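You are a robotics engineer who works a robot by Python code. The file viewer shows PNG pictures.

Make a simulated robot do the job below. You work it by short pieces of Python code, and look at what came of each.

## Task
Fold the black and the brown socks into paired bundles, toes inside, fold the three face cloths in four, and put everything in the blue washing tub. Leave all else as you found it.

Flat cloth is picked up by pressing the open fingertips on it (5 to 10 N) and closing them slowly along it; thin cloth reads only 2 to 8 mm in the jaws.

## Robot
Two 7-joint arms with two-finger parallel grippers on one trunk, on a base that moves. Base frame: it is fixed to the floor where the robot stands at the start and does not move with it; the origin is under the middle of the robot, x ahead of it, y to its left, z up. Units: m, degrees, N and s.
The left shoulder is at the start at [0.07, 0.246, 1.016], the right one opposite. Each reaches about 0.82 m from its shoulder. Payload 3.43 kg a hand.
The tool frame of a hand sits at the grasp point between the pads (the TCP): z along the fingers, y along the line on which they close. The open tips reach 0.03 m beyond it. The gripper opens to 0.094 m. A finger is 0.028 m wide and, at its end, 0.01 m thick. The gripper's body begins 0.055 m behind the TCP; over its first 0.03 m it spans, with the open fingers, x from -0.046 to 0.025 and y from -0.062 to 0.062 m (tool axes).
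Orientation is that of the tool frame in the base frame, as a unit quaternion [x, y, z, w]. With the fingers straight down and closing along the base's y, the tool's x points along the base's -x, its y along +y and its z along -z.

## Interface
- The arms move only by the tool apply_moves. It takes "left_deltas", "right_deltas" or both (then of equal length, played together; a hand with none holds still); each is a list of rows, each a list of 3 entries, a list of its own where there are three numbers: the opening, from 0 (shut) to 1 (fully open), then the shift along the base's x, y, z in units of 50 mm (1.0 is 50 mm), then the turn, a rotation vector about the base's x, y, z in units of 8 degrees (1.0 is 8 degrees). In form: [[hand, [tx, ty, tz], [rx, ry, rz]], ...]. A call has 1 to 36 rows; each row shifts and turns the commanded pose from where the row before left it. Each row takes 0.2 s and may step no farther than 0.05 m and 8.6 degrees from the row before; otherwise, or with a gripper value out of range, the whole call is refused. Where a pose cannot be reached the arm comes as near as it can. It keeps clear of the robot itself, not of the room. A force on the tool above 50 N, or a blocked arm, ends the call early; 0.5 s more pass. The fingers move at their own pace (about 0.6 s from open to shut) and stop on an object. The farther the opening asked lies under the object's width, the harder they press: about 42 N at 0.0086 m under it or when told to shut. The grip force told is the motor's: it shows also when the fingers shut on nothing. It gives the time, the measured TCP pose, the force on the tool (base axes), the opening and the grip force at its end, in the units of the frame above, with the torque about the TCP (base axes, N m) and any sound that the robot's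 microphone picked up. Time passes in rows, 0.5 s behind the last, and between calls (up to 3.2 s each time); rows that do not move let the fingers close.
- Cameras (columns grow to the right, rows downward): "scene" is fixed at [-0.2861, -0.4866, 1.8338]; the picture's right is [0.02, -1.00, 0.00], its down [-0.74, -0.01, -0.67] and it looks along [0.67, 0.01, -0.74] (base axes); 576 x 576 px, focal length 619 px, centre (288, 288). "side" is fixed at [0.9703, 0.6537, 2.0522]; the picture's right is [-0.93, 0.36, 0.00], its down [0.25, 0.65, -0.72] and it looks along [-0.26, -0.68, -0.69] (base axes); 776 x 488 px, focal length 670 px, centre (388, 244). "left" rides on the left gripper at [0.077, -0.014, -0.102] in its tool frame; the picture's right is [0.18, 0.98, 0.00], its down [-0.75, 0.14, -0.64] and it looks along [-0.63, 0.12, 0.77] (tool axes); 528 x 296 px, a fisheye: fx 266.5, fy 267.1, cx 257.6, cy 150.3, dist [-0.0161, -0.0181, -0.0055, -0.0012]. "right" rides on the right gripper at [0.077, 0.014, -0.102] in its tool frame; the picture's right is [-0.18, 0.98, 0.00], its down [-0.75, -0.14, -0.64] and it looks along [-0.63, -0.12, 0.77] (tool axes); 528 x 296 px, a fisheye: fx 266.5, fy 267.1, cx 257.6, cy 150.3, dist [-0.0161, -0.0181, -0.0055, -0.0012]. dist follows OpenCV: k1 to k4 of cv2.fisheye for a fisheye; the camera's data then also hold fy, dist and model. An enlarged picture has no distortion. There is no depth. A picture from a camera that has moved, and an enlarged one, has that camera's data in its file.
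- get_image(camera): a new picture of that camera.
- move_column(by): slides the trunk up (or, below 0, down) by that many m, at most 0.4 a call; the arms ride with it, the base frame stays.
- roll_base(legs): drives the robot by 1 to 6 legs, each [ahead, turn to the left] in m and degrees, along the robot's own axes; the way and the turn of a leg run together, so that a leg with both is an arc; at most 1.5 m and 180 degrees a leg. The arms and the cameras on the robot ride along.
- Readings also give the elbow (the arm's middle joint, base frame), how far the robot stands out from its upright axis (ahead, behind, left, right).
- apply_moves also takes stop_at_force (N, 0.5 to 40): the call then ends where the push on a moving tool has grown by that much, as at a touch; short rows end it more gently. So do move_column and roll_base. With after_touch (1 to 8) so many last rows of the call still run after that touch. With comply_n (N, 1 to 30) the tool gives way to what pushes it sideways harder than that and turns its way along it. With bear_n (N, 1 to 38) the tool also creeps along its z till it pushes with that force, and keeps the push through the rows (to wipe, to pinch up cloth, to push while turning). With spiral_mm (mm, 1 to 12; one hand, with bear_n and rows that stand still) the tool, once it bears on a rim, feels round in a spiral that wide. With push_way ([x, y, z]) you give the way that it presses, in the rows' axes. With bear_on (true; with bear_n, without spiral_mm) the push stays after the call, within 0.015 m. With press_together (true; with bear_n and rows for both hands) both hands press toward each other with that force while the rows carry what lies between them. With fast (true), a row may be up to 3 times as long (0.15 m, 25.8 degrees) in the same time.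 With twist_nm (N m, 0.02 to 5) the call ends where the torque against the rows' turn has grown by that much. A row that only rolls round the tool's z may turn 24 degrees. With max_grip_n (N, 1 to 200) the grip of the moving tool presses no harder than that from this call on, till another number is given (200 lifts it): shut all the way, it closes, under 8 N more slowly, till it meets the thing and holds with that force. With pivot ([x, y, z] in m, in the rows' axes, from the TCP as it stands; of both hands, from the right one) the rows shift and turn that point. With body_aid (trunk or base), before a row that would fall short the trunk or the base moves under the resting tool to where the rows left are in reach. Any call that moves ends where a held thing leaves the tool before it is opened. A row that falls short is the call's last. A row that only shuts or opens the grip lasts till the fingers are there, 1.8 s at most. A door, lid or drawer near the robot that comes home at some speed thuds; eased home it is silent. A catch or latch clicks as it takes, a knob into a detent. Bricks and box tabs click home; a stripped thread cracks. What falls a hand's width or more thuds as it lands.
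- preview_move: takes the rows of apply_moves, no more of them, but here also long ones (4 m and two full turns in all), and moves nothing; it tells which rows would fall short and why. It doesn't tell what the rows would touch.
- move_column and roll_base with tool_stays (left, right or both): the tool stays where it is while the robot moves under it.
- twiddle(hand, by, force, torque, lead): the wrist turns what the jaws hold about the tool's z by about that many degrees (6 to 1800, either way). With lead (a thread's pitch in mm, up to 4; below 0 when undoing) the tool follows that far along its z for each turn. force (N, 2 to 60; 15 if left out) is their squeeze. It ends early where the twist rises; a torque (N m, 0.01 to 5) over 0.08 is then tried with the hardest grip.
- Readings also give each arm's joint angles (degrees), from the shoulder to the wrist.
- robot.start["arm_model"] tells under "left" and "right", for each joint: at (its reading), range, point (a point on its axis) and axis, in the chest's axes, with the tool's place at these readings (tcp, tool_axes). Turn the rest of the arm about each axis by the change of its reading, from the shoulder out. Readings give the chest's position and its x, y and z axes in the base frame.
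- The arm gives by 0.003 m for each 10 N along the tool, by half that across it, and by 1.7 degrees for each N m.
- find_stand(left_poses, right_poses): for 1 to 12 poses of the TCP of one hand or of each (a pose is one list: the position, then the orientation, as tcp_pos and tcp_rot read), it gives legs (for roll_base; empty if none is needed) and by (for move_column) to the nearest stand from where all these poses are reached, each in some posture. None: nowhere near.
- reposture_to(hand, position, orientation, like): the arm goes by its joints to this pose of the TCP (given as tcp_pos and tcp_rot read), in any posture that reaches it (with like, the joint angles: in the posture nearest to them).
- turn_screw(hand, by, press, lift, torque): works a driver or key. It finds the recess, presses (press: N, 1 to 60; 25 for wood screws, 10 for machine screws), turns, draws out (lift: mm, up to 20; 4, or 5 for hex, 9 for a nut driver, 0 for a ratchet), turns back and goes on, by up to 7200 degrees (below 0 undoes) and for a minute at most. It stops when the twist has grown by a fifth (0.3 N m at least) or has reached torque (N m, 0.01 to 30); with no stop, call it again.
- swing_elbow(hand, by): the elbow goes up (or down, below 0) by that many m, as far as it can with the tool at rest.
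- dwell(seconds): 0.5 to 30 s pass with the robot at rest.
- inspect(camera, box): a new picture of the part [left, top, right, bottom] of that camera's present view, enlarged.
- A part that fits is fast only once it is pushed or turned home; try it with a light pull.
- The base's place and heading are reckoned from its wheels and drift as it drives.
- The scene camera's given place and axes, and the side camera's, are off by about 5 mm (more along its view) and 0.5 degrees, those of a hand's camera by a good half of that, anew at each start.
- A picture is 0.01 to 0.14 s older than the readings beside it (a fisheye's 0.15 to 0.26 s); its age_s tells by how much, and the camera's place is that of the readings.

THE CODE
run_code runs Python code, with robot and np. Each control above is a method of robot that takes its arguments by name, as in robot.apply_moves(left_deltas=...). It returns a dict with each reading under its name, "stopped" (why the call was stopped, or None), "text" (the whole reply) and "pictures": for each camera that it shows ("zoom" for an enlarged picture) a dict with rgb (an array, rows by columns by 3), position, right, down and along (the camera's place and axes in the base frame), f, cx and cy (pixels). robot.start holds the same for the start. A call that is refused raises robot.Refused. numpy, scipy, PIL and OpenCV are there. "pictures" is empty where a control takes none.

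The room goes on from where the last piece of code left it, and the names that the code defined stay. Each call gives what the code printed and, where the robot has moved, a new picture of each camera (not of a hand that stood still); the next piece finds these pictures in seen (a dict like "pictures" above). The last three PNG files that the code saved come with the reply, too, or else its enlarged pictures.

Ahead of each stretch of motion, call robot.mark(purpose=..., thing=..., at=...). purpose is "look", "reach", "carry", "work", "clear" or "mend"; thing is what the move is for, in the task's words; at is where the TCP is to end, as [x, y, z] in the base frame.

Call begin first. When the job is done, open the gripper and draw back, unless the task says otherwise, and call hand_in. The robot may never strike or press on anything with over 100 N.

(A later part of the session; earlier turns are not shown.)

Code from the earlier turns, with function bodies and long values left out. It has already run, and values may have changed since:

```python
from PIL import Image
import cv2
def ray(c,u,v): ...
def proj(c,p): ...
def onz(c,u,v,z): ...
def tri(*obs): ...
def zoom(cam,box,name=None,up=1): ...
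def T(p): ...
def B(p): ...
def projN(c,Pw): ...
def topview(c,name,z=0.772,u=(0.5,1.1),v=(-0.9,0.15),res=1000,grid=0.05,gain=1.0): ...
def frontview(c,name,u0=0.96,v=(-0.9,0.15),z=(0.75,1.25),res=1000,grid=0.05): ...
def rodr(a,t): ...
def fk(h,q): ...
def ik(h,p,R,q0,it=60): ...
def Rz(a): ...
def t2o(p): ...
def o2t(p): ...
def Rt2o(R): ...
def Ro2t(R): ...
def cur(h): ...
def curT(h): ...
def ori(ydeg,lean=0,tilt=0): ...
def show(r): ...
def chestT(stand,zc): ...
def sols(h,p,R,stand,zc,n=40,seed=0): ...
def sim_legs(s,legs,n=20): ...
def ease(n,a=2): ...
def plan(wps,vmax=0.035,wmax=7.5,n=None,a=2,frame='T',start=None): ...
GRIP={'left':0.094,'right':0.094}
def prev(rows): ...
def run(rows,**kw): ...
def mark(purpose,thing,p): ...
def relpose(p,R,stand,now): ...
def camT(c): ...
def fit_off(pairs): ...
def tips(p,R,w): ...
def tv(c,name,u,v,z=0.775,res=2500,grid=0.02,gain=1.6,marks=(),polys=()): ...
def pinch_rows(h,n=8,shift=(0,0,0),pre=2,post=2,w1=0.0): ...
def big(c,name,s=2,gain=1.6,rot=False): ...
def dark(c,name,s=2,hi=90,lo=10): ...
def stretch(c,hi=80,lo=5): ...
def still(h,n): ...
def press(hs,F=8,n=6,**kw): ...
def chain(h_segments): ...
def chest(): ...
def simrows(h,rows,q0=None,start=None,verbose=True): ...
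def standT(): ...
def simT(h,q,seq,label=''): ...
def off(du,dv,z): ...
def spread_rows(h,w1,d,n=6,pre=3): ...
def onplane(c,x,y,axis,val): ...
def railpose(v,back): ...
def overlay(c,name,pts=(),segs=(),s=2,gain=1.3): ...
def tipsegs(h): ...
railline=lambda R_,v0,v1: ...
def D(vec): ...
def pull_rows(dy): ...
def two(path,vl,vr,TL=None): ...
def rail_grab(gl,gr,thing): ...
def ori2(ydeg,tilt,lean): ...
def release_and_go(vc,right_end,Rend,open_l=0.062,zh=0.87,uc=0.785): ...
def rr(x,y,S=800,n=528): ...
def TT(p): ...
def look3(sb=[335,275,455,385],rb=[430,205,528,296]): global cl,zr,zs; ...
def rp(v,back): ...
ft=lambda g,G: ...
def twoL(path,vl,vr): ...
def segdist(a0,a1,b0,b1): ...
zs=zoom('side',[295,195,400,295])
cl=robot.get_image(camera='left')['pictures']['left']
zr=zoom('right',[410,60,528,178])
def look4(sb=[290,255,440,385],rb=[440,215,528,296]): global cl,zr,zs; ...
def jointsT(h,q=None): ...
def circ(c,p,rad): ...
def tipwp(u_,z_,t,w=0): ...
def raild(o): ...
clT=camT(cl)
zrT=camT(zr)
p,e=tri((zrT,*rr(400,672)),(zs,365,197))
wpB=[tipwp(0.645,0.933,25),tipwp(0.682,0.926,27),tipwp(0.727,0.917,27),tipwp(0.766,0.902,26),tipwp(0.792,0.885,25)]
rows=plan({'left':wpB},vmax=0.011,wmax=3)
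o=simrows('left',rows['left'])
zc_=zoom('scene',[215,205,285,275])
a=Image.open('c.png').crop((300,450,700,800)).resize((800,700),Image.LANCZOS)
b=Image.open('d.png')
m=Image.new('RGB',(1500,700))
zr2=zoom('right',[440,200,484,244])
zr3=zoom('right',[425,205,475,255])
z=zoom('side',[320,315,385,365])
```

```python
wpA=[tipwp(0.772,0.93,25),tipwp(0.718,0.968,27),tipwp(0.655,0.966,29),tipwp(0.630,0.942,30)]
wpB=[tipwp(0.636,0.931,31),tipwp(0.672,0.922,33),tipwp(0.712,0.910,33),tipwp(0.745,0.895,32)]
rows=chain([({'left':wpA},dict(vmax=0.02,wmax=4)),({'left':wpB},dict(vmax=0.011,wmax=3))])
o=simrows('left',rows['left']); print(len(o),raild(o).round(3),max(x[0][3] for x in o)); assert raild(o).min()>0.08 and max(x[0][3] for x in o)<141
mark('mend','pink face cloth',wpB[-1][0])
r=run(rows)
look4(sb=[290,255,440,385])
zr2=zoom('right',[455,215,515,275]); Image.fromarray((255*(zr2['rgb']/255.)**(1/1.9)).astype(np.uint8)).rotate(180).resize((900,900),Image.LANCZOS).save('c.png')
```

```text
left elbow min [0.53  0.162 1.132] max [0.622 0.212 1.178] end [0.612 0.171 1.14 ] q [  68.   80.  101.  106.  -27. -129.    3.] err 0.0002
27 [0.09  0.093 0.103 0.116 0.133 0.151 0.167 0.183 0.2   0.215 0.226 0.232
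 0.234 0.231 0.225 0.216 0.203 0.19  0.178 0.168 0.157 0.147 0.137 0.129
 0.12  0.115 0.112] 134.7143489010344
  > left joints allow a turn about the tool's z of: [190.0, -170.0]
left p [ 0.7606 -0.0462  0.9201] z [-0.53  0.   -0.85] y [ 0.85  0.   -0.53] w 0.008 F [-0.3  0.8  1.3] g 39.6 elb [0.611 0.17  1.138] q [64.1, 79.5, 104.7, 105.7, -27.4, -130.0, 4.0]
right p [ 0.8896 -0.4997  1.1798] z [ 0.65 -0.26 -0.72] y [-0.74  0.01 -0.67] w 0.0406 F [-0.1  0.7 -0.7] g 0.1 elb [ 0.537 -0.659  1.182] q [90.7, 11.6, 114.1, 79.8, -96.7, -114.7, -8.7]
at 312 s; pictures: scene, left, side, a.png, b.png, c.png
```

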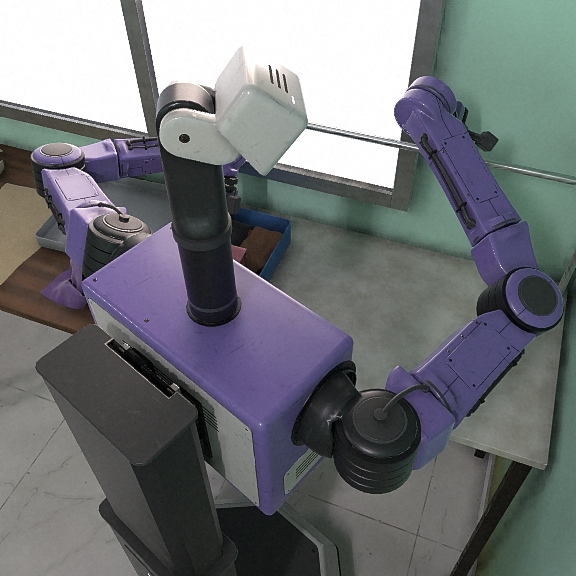

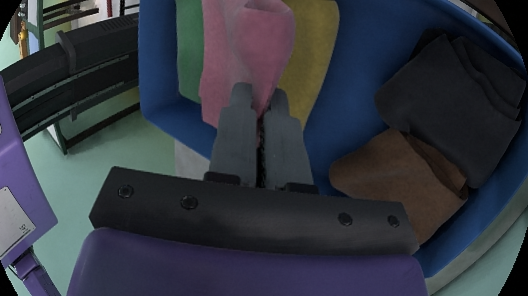

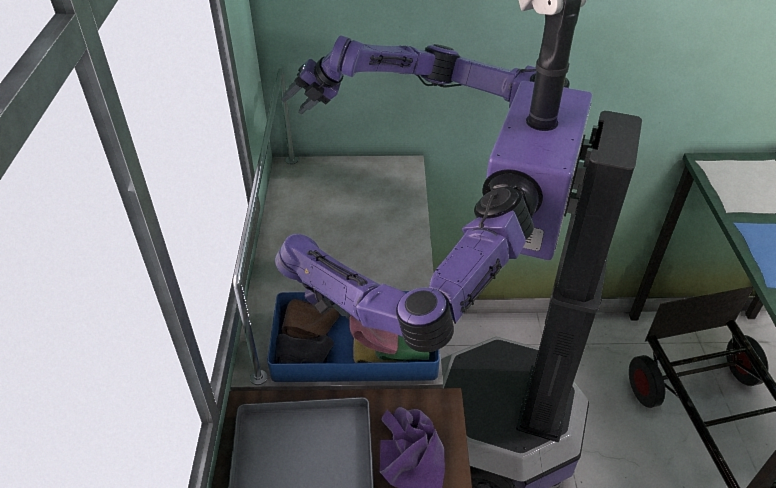

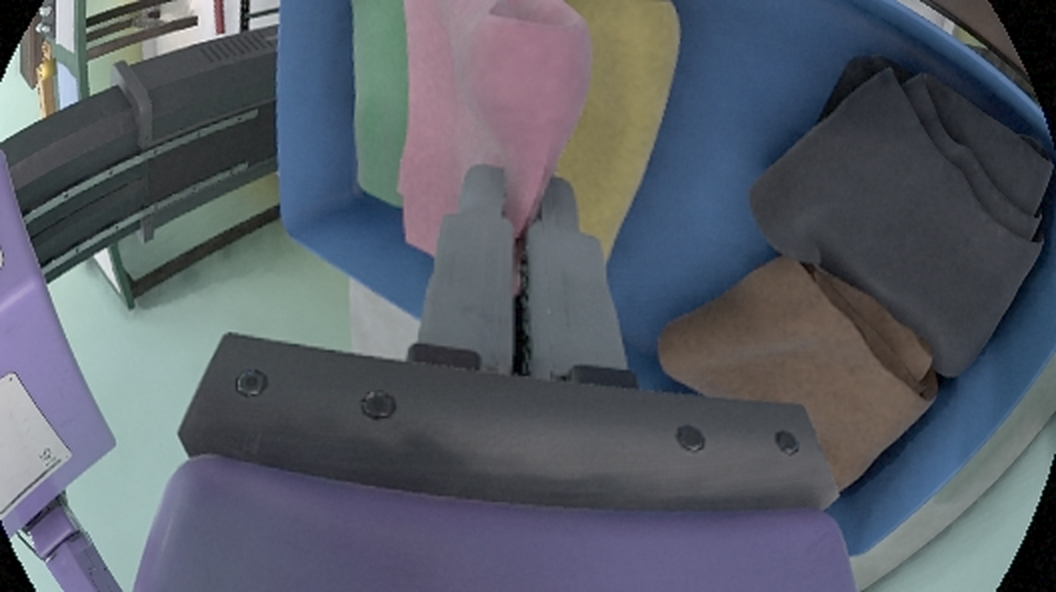

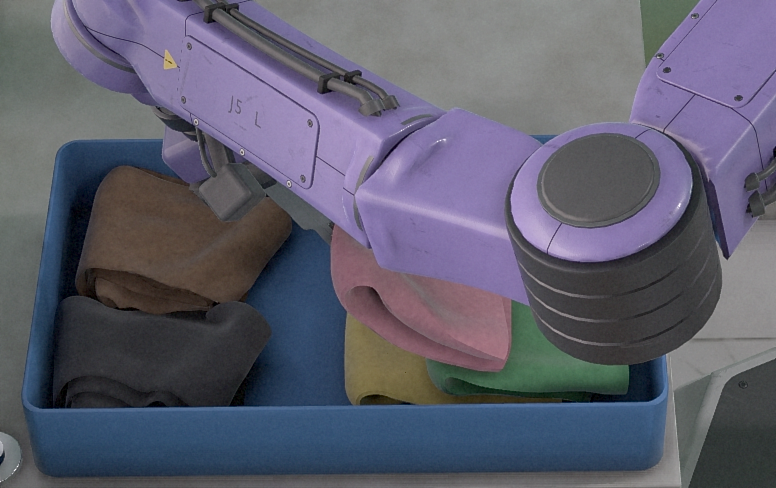

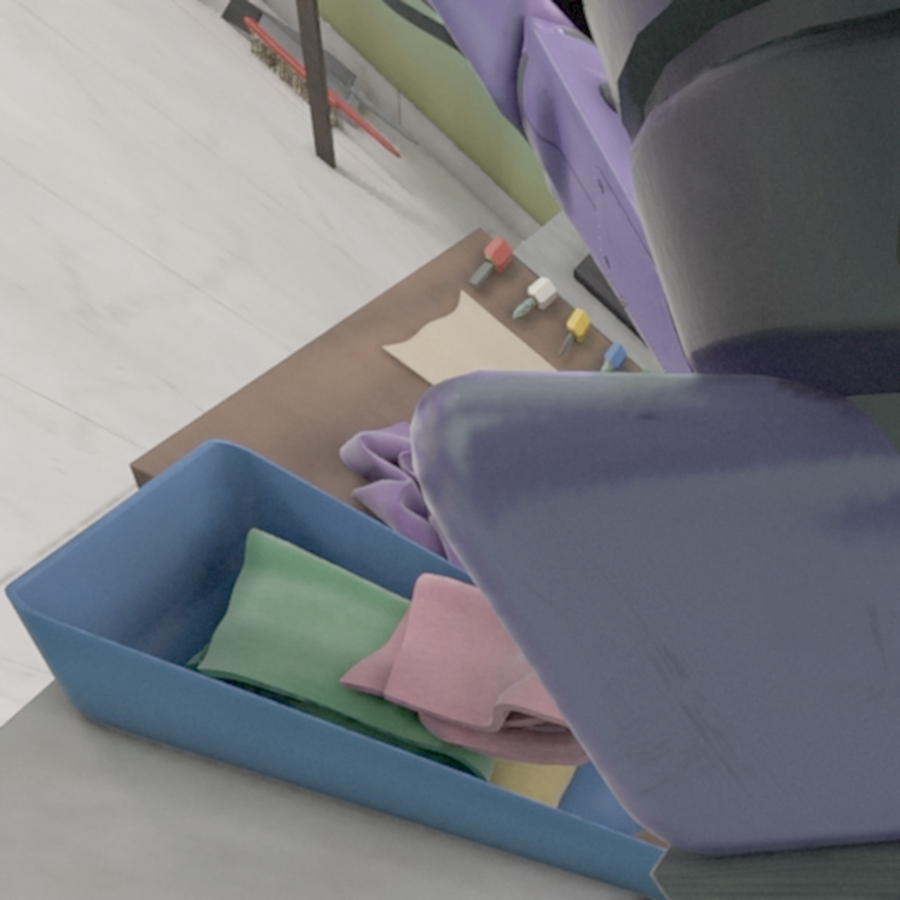

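```python
wp=[tipwp(0.771,0.876,30),tipwp(0.788,0.855,30),tipwp(0.793,0.836,33)]
rows=plan({'left':wp},vmax=0.009,wmax=3)
o=simrows('left',rows['left']); print(len(o),raild(o).round(3)); assert raild(o).min()>0.08
mark('carry','pink face cloth',wp[-1][0])
r=run(rows)
look4(sb=[270,255,430,385])
zr2=zoom('right',[445,205,500,260]); Image.fromarray((255*(zr2['rgb']/255.)**(1/1.9)).astype(np.uint8)).rotate(180).resize((900,900),Image.LANCZOS).save('c.png')
```

```text
left elbow min [0.613 0.137 1.107] max [0.645 0.169 1.137] end [0.645 0.137 1.107] q [  60.   69.  104.   88.  -34. -127.   -6.] err 0.0001
11 [0.111 0.107 0.103 0.099 0.096 0.093 0.093 0.093 0.096 0.099 0.101]
  > left joints allow a turn about the tool's z of: [190.0, -190.0]
left p [ 0.8095 -0.0454  0.8612] z [-0.54 -0.   -0.84] y [ 0.84  0.   -0.54] w 0.008 F [0.  0.  1.8] g 39.2 elb [0.644 0.137 1.11 ] q [61.8, 68.9, 102.1, 88.3, -34.6, -126.1, -6.6]
right p [ 0.8898 -0.4997  1.1797] z [ 0.65 -0.26 -0.72] y [-0.74  0.01 -0.67] w 0.0406 F [-0.   0.9 -0.7] g 0.0 elb [ 0.537 -0.659  1.182] q [90.7, 11.6, 114.1, 79.8, -96.7, -114.7, -8.7]
at 315 s; pictures: scene, left, side, a.png, b.png, c.png
```

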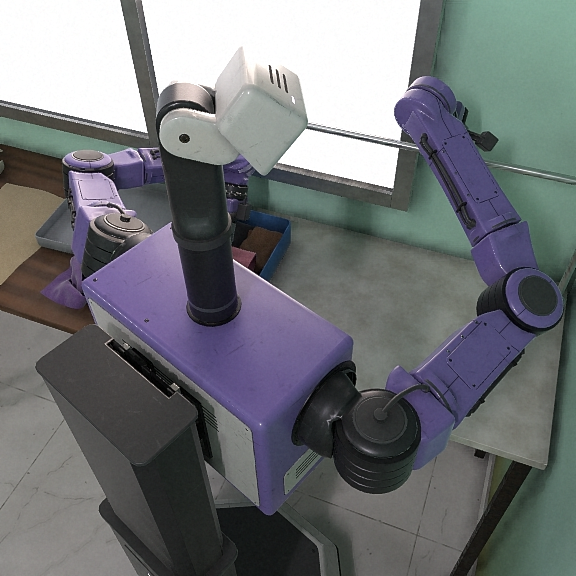

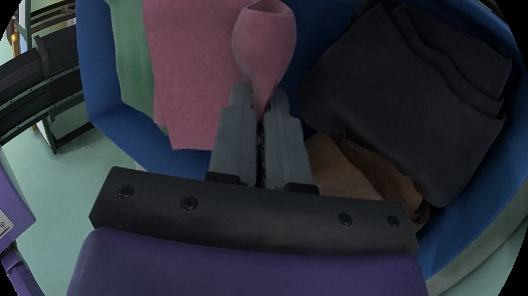

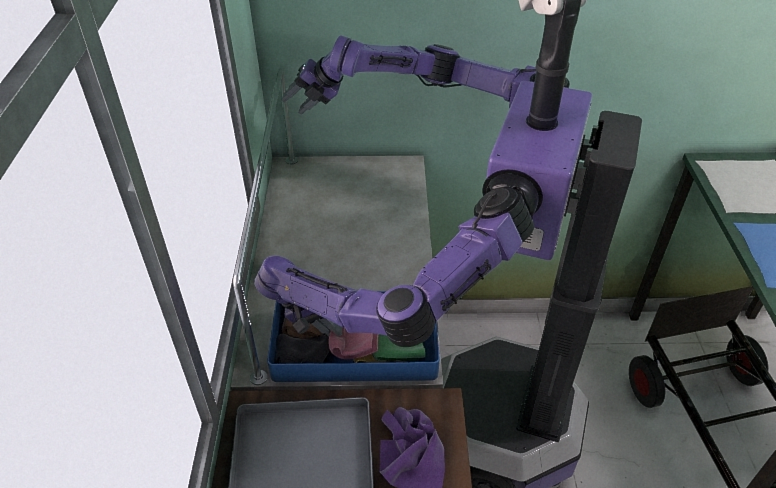

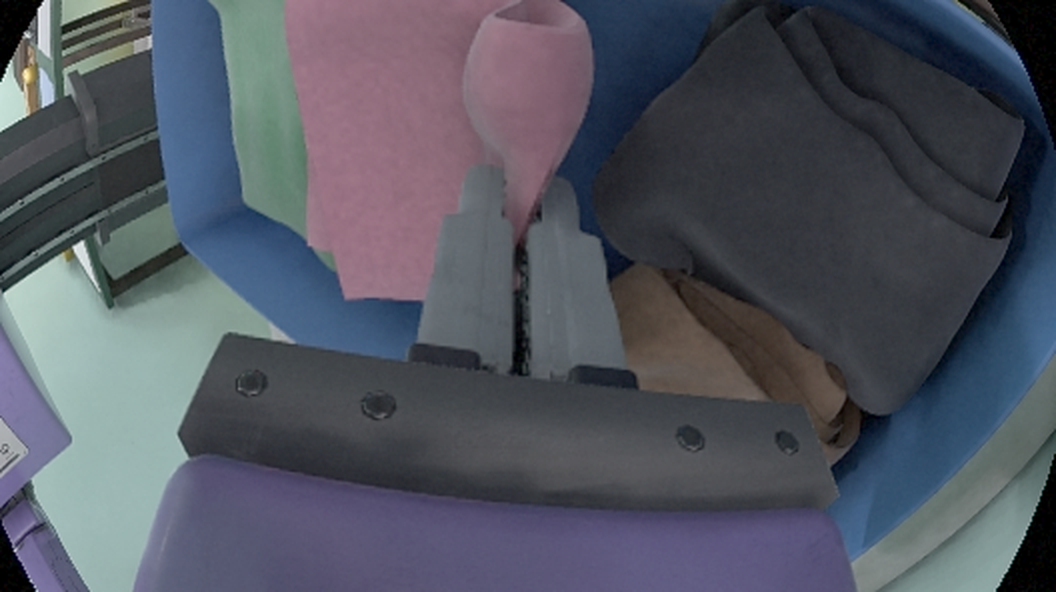

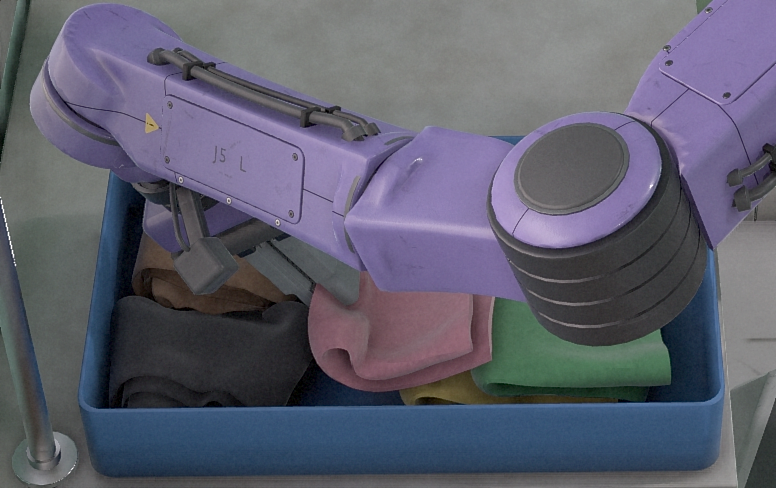

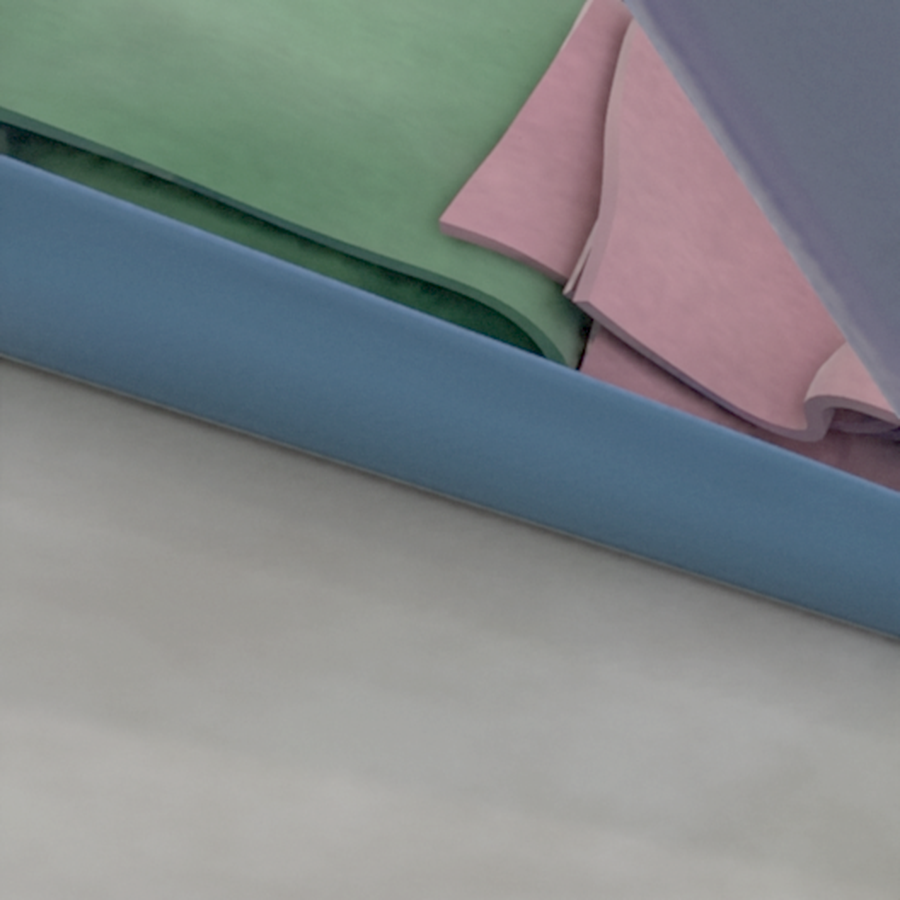

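```python
p,R,w=curT('left'); GRIP['left']=0.008
p0=p+np.array([0.003,0,-0.003]); p1=p0-R[:,1]*0.007
segs=[({'left':[(p0,None,0.014),(p1,None,0.030)]},dict(n=4,a=0)),
      ({'left':[tipwp(0.802,0.852,29,0.032),tipwp(0.808,0.878,19,0.036),tipwp(0.80,0.94,7,0.045),((0.765,-0.06,1.06),ori(0,0,0),0.05)]},dict(vmax=0.028,wmax=5))]
rows=chain(segs)
o=simrows('left',rows['left']); print(len(o),raild(o).round(3)); assert raild(o).min()>0.08
mark('clear','pink face cloth',(0.765,-0.06,1.06))
r=run(rows)
cl=robot.get_image(camera='left')['pictures']['left']; big(cl,'a.png',2)
zs=zoom('side',[260,275,450,390]); Image.fromarray((255*(zs['rgb']/255.)**(1/1.4)).astype(np.uint8)).save('b.png')
zr2=zoom('right',[455,215,515,275]); Image.fromarray((255*(zr2['rgb']/255.)**(1/1.9)).astype(np.uint8)).rotate(180).resize((900,900),Image.LANCZOS).save('c.png')
```

```text
left elbow min [0.564 0.135 1.108] max [0.646 0.199 1.176] end [0.564 0.199 1.176] q [  77.   91.  119.  128.  -35. -128.   13.] err 0.0002
15 [0.101 0.101 0.102 0.102 0.093 0.084 0.087 0.096 0.116 0.146 0.171 0.197
 0.225 0.244 0.255]
  > left joints allow a turn about the tool's z of: [180.0, -160.0]
left p [ 0.7645 -0.0603  1.0603] z [ 0.  0. -1.] y [ 1. -0.  0.] w 0.0508 F [-0.5 -0.4  0.5] g 0.1 elb [0.564 0.198 1.175] q [78.8, 91.3, 116.8, 127.7, -34.5, -127.9, 13.0]
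right p [ 0.8898 -0.4997  1.1798] z [ 0.65 -0.26 -0.72] y [-0.74  0.01 -0.67] w 0.0406 F [-0.1  0.7 -0.5] g 0.1 elb [ 0.538 -0.657  1.182] q [90.8, 11.6, 114.1, 79.7, -96.6, -114.7, -8.7]
at 319 s; pictures: scene, left, side, a.png, b.png, c.png
```

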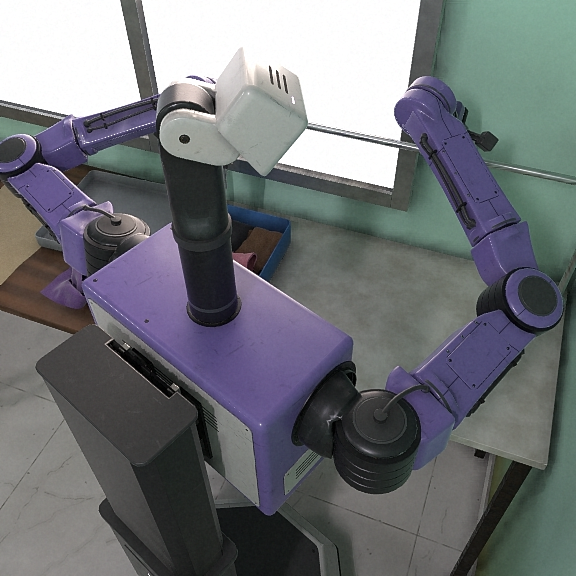

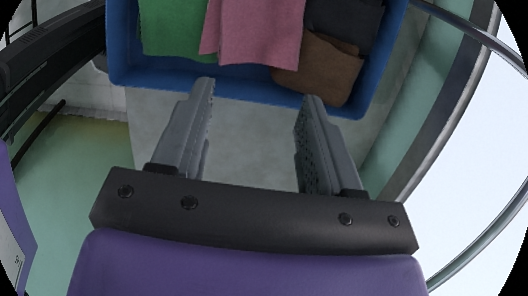

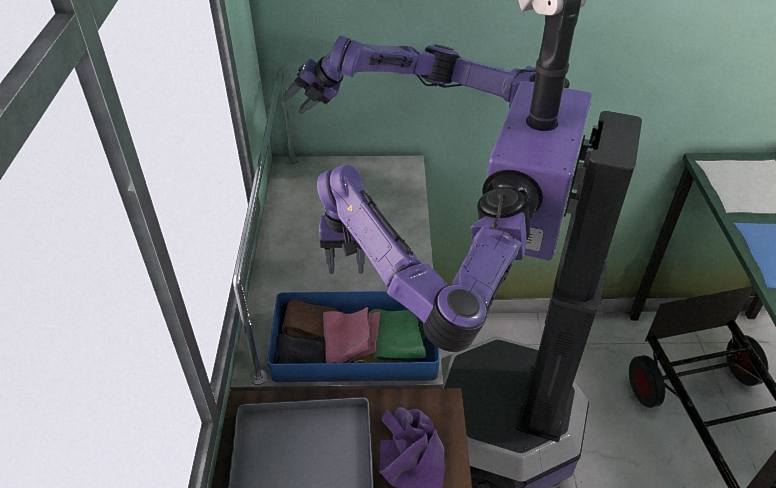

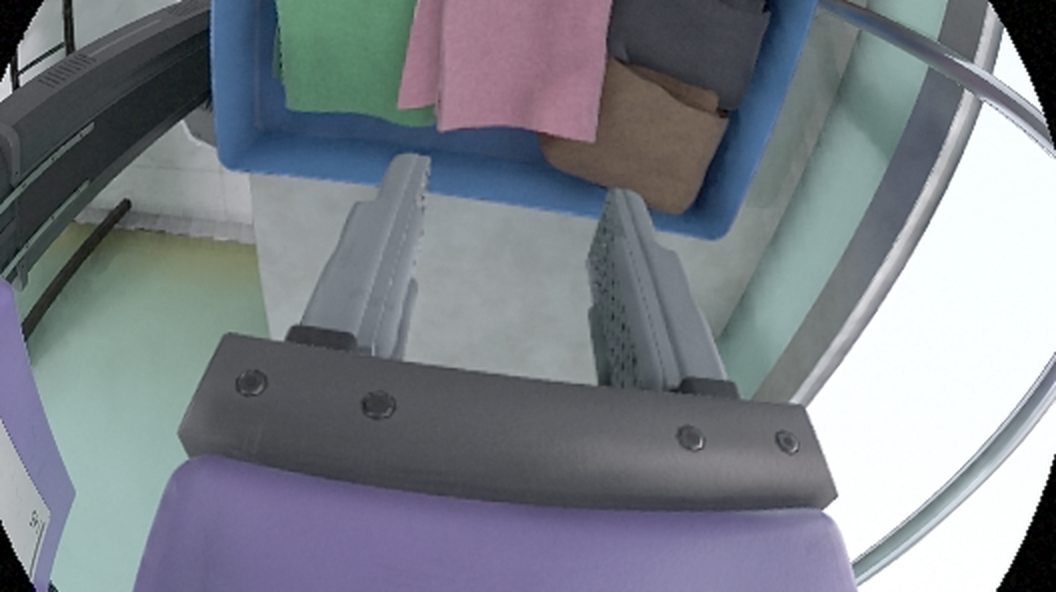

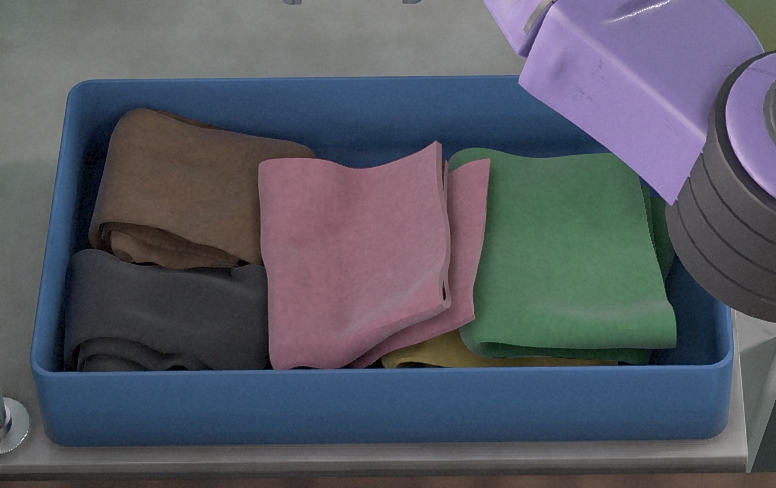

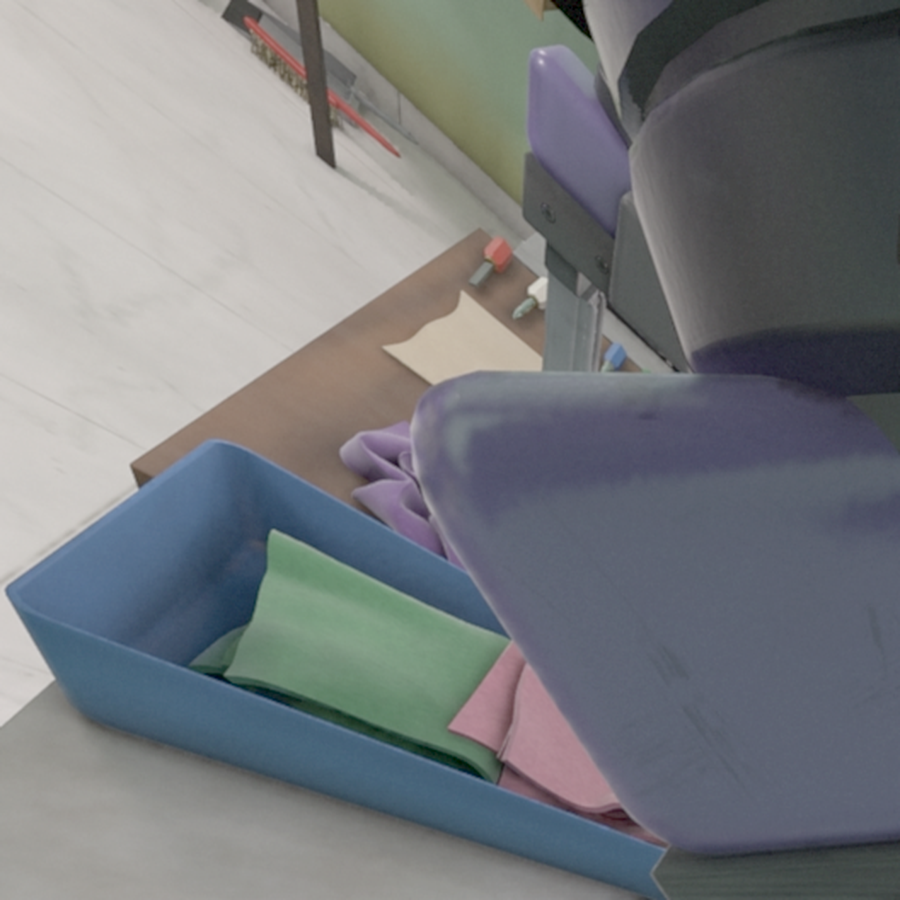

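```python
z1=zoom('side',[315,295,440,378]); Image.fromarray((255*(z1['rgb']/255.)**(1/1.6)).astype(np.uint8)).resize((1164,732),Image.LANCZOS).save('a.png')
zl=zoom('left',[120,0,320,110]); Image.fromarray((255*(zl['rgb']/255.)**(1/1.6)).astype(np.uint8)).resize((1000,1000),Image.LANCZOS).save('b.png')
zc_=zoom('scene',[215,205,300,290]); Image.fromarray((255*(zc_['rgb']/255.)**(1/1.7)).astype(np.uint8)).resize((800,800),Image.LANCZOS).save('c.png')
clT=camT(cl); zrT=camT(zr2); r9=lambda x,y:rr(x,y,900)
for nm,l_,r_,s_ in [('pink L2 corner',(398/2,108/2),r9(449,727),(490,159)),('pink L4 corner',(438/2,130/2),r9(503,757),(440,143)),('green top corner',(286/2,108/2),r9(226,677),(640,153))]:
    p,e=tri((clT,*l_),(zrT,*r_)); print(nm,TT(p),e)
p,e=tri((clT,596/2,142/2),(zs,259,164)); print('pink crease R',TT(p),e)
```

```text
pink L2 corner [ 0.698  -0.1063  0.8374] [0.0007, 0.0007]
pink L4 corner [ 0.7263 -0.1169  0.8402] [0.001, 0.001]
green top corner [ 0.6122 -0.1214  0.8184] [0.0007, 0.0007]
pink crease R [ 0.8326 -0.119   0.8043] [0.0034, 0.0034]
at 319 s; pictures: a.png, b.png, c.png
```

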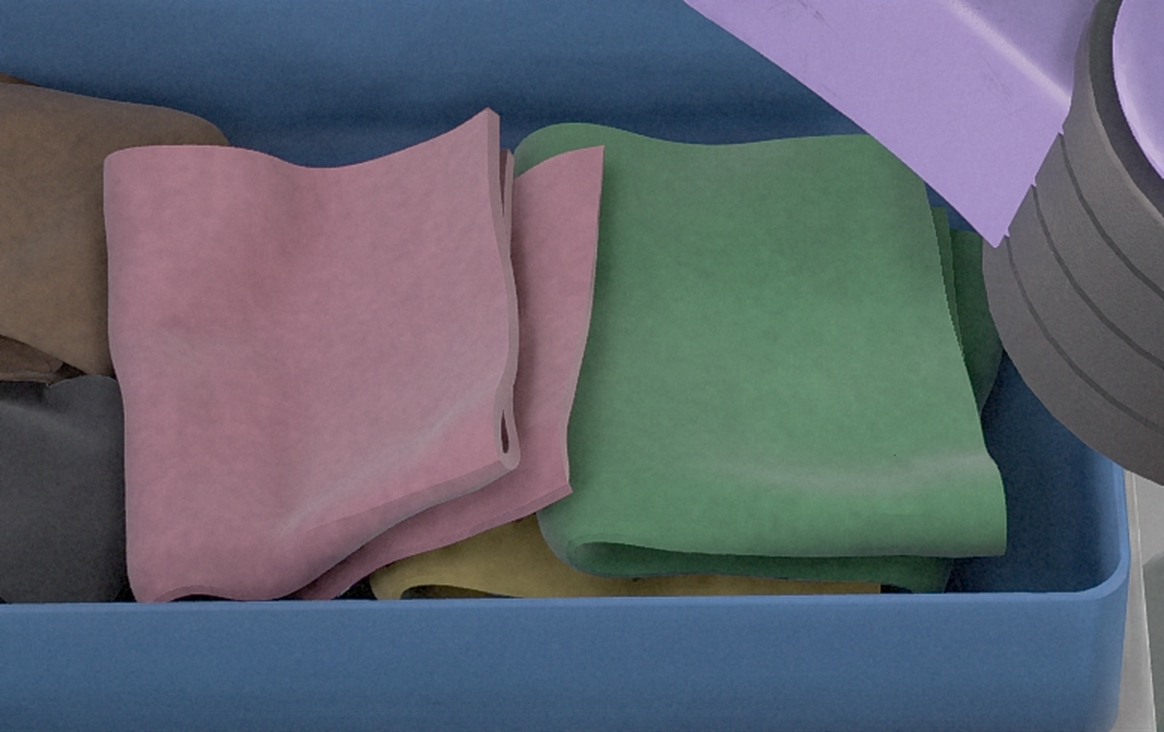

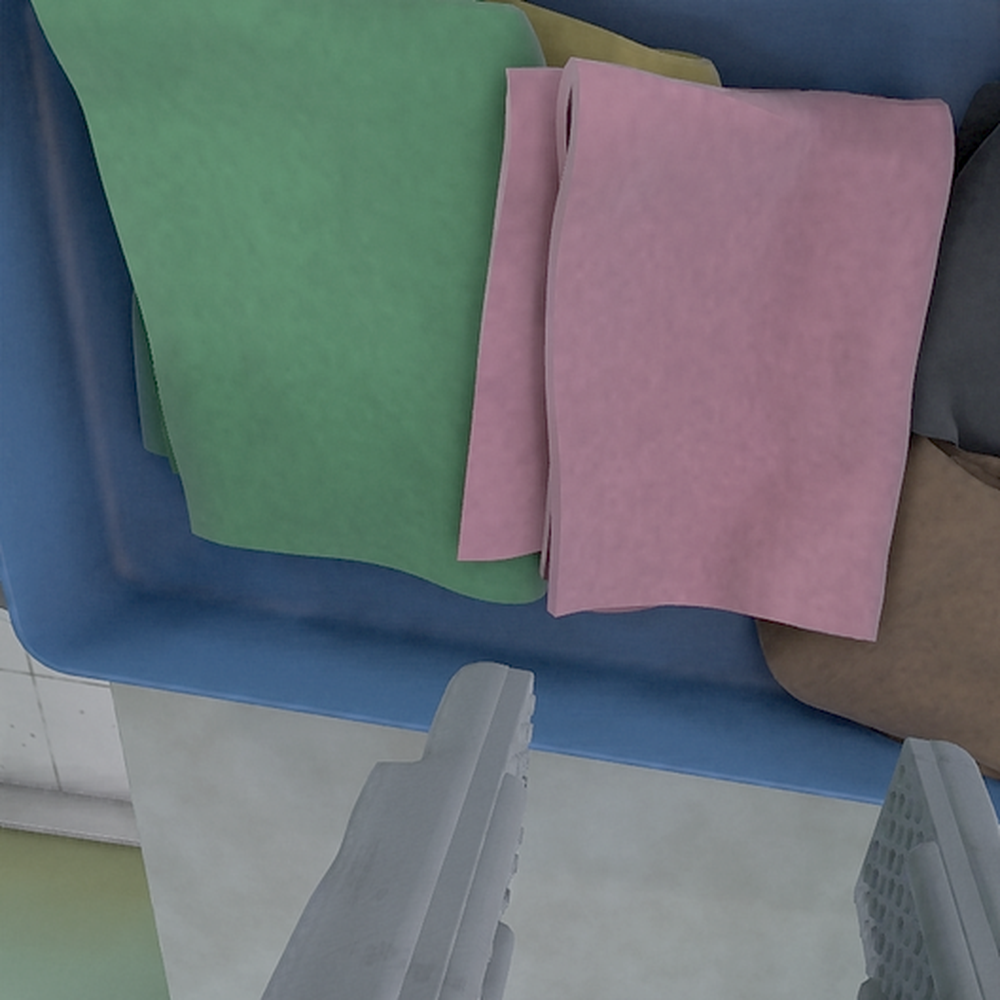

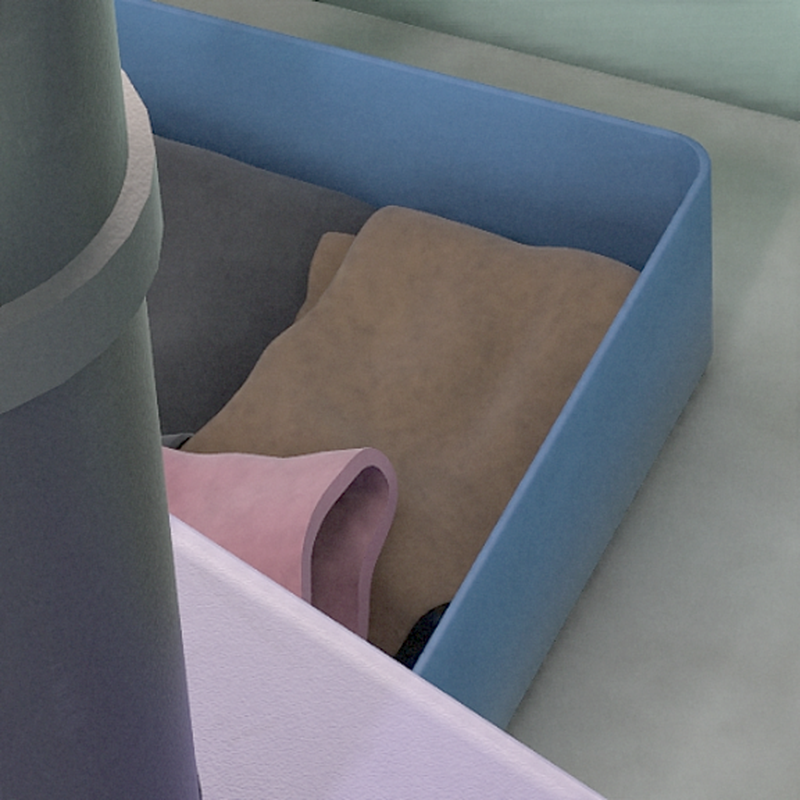

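```python
s0=robot.start['pictures']['side']['rgb']; s1=robot.get_image(camera='side')['pictures']['side']['rgb']
Image.fromarray(np.vstack([s0,s1])).save('a.png')
d=np.abs(cv2.GaussianBlur(s0,(3,3),0).astype(int)-cv2.GaussianBlur(s1,(3,3),0).astype(int)).max(2); Image.fromarray(np.clip(d*4,0,255).astype(np.uint8)).save('b.png')
c0=robot.start['pictures']['scene']['rgb']; c1=robot.get_image(camera='scene')['pictures']['scene']['rgb']
Image.fromarray(np.hstack([c0,c1])).save('c.png')
```

```text
at 319 s; pictures: a.png, b.png, c.png
```

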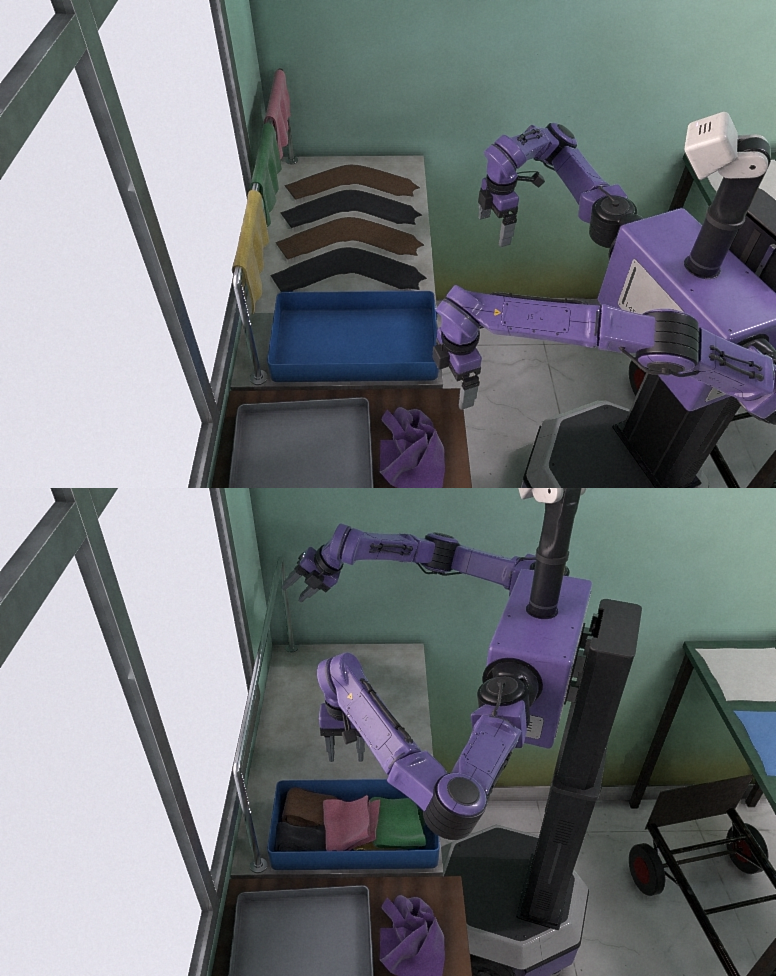

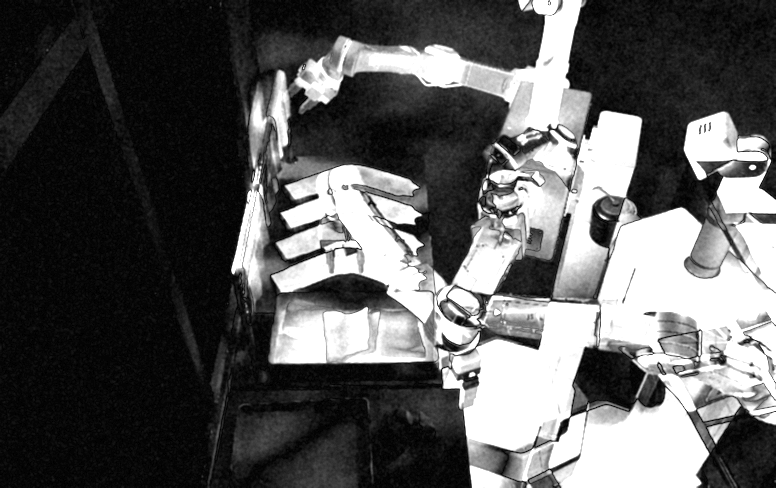

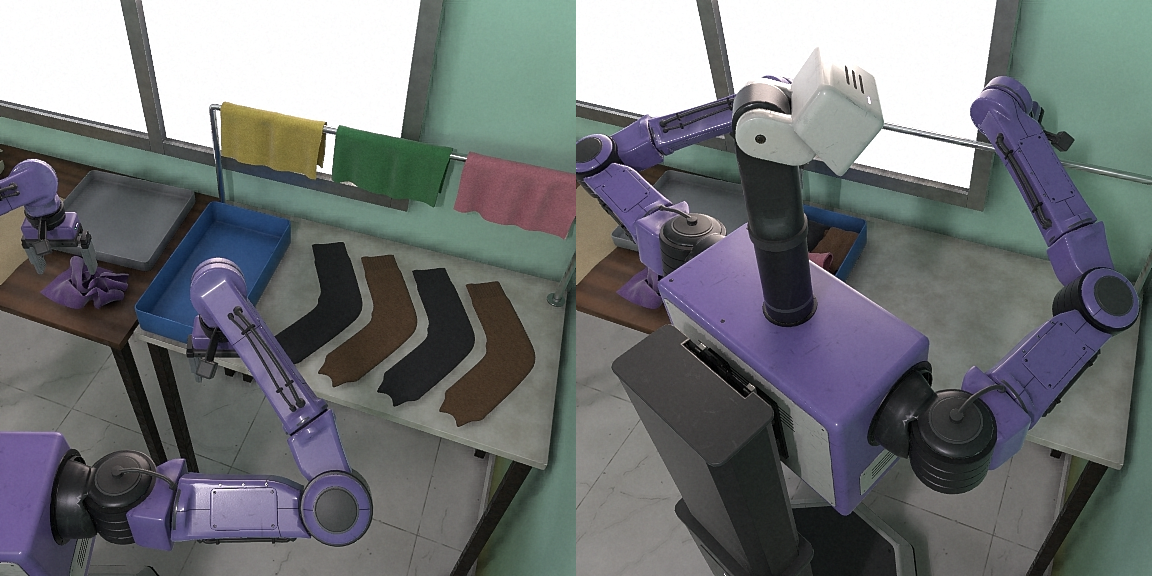

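Request:
hand_in()

```text
Handed in.
```

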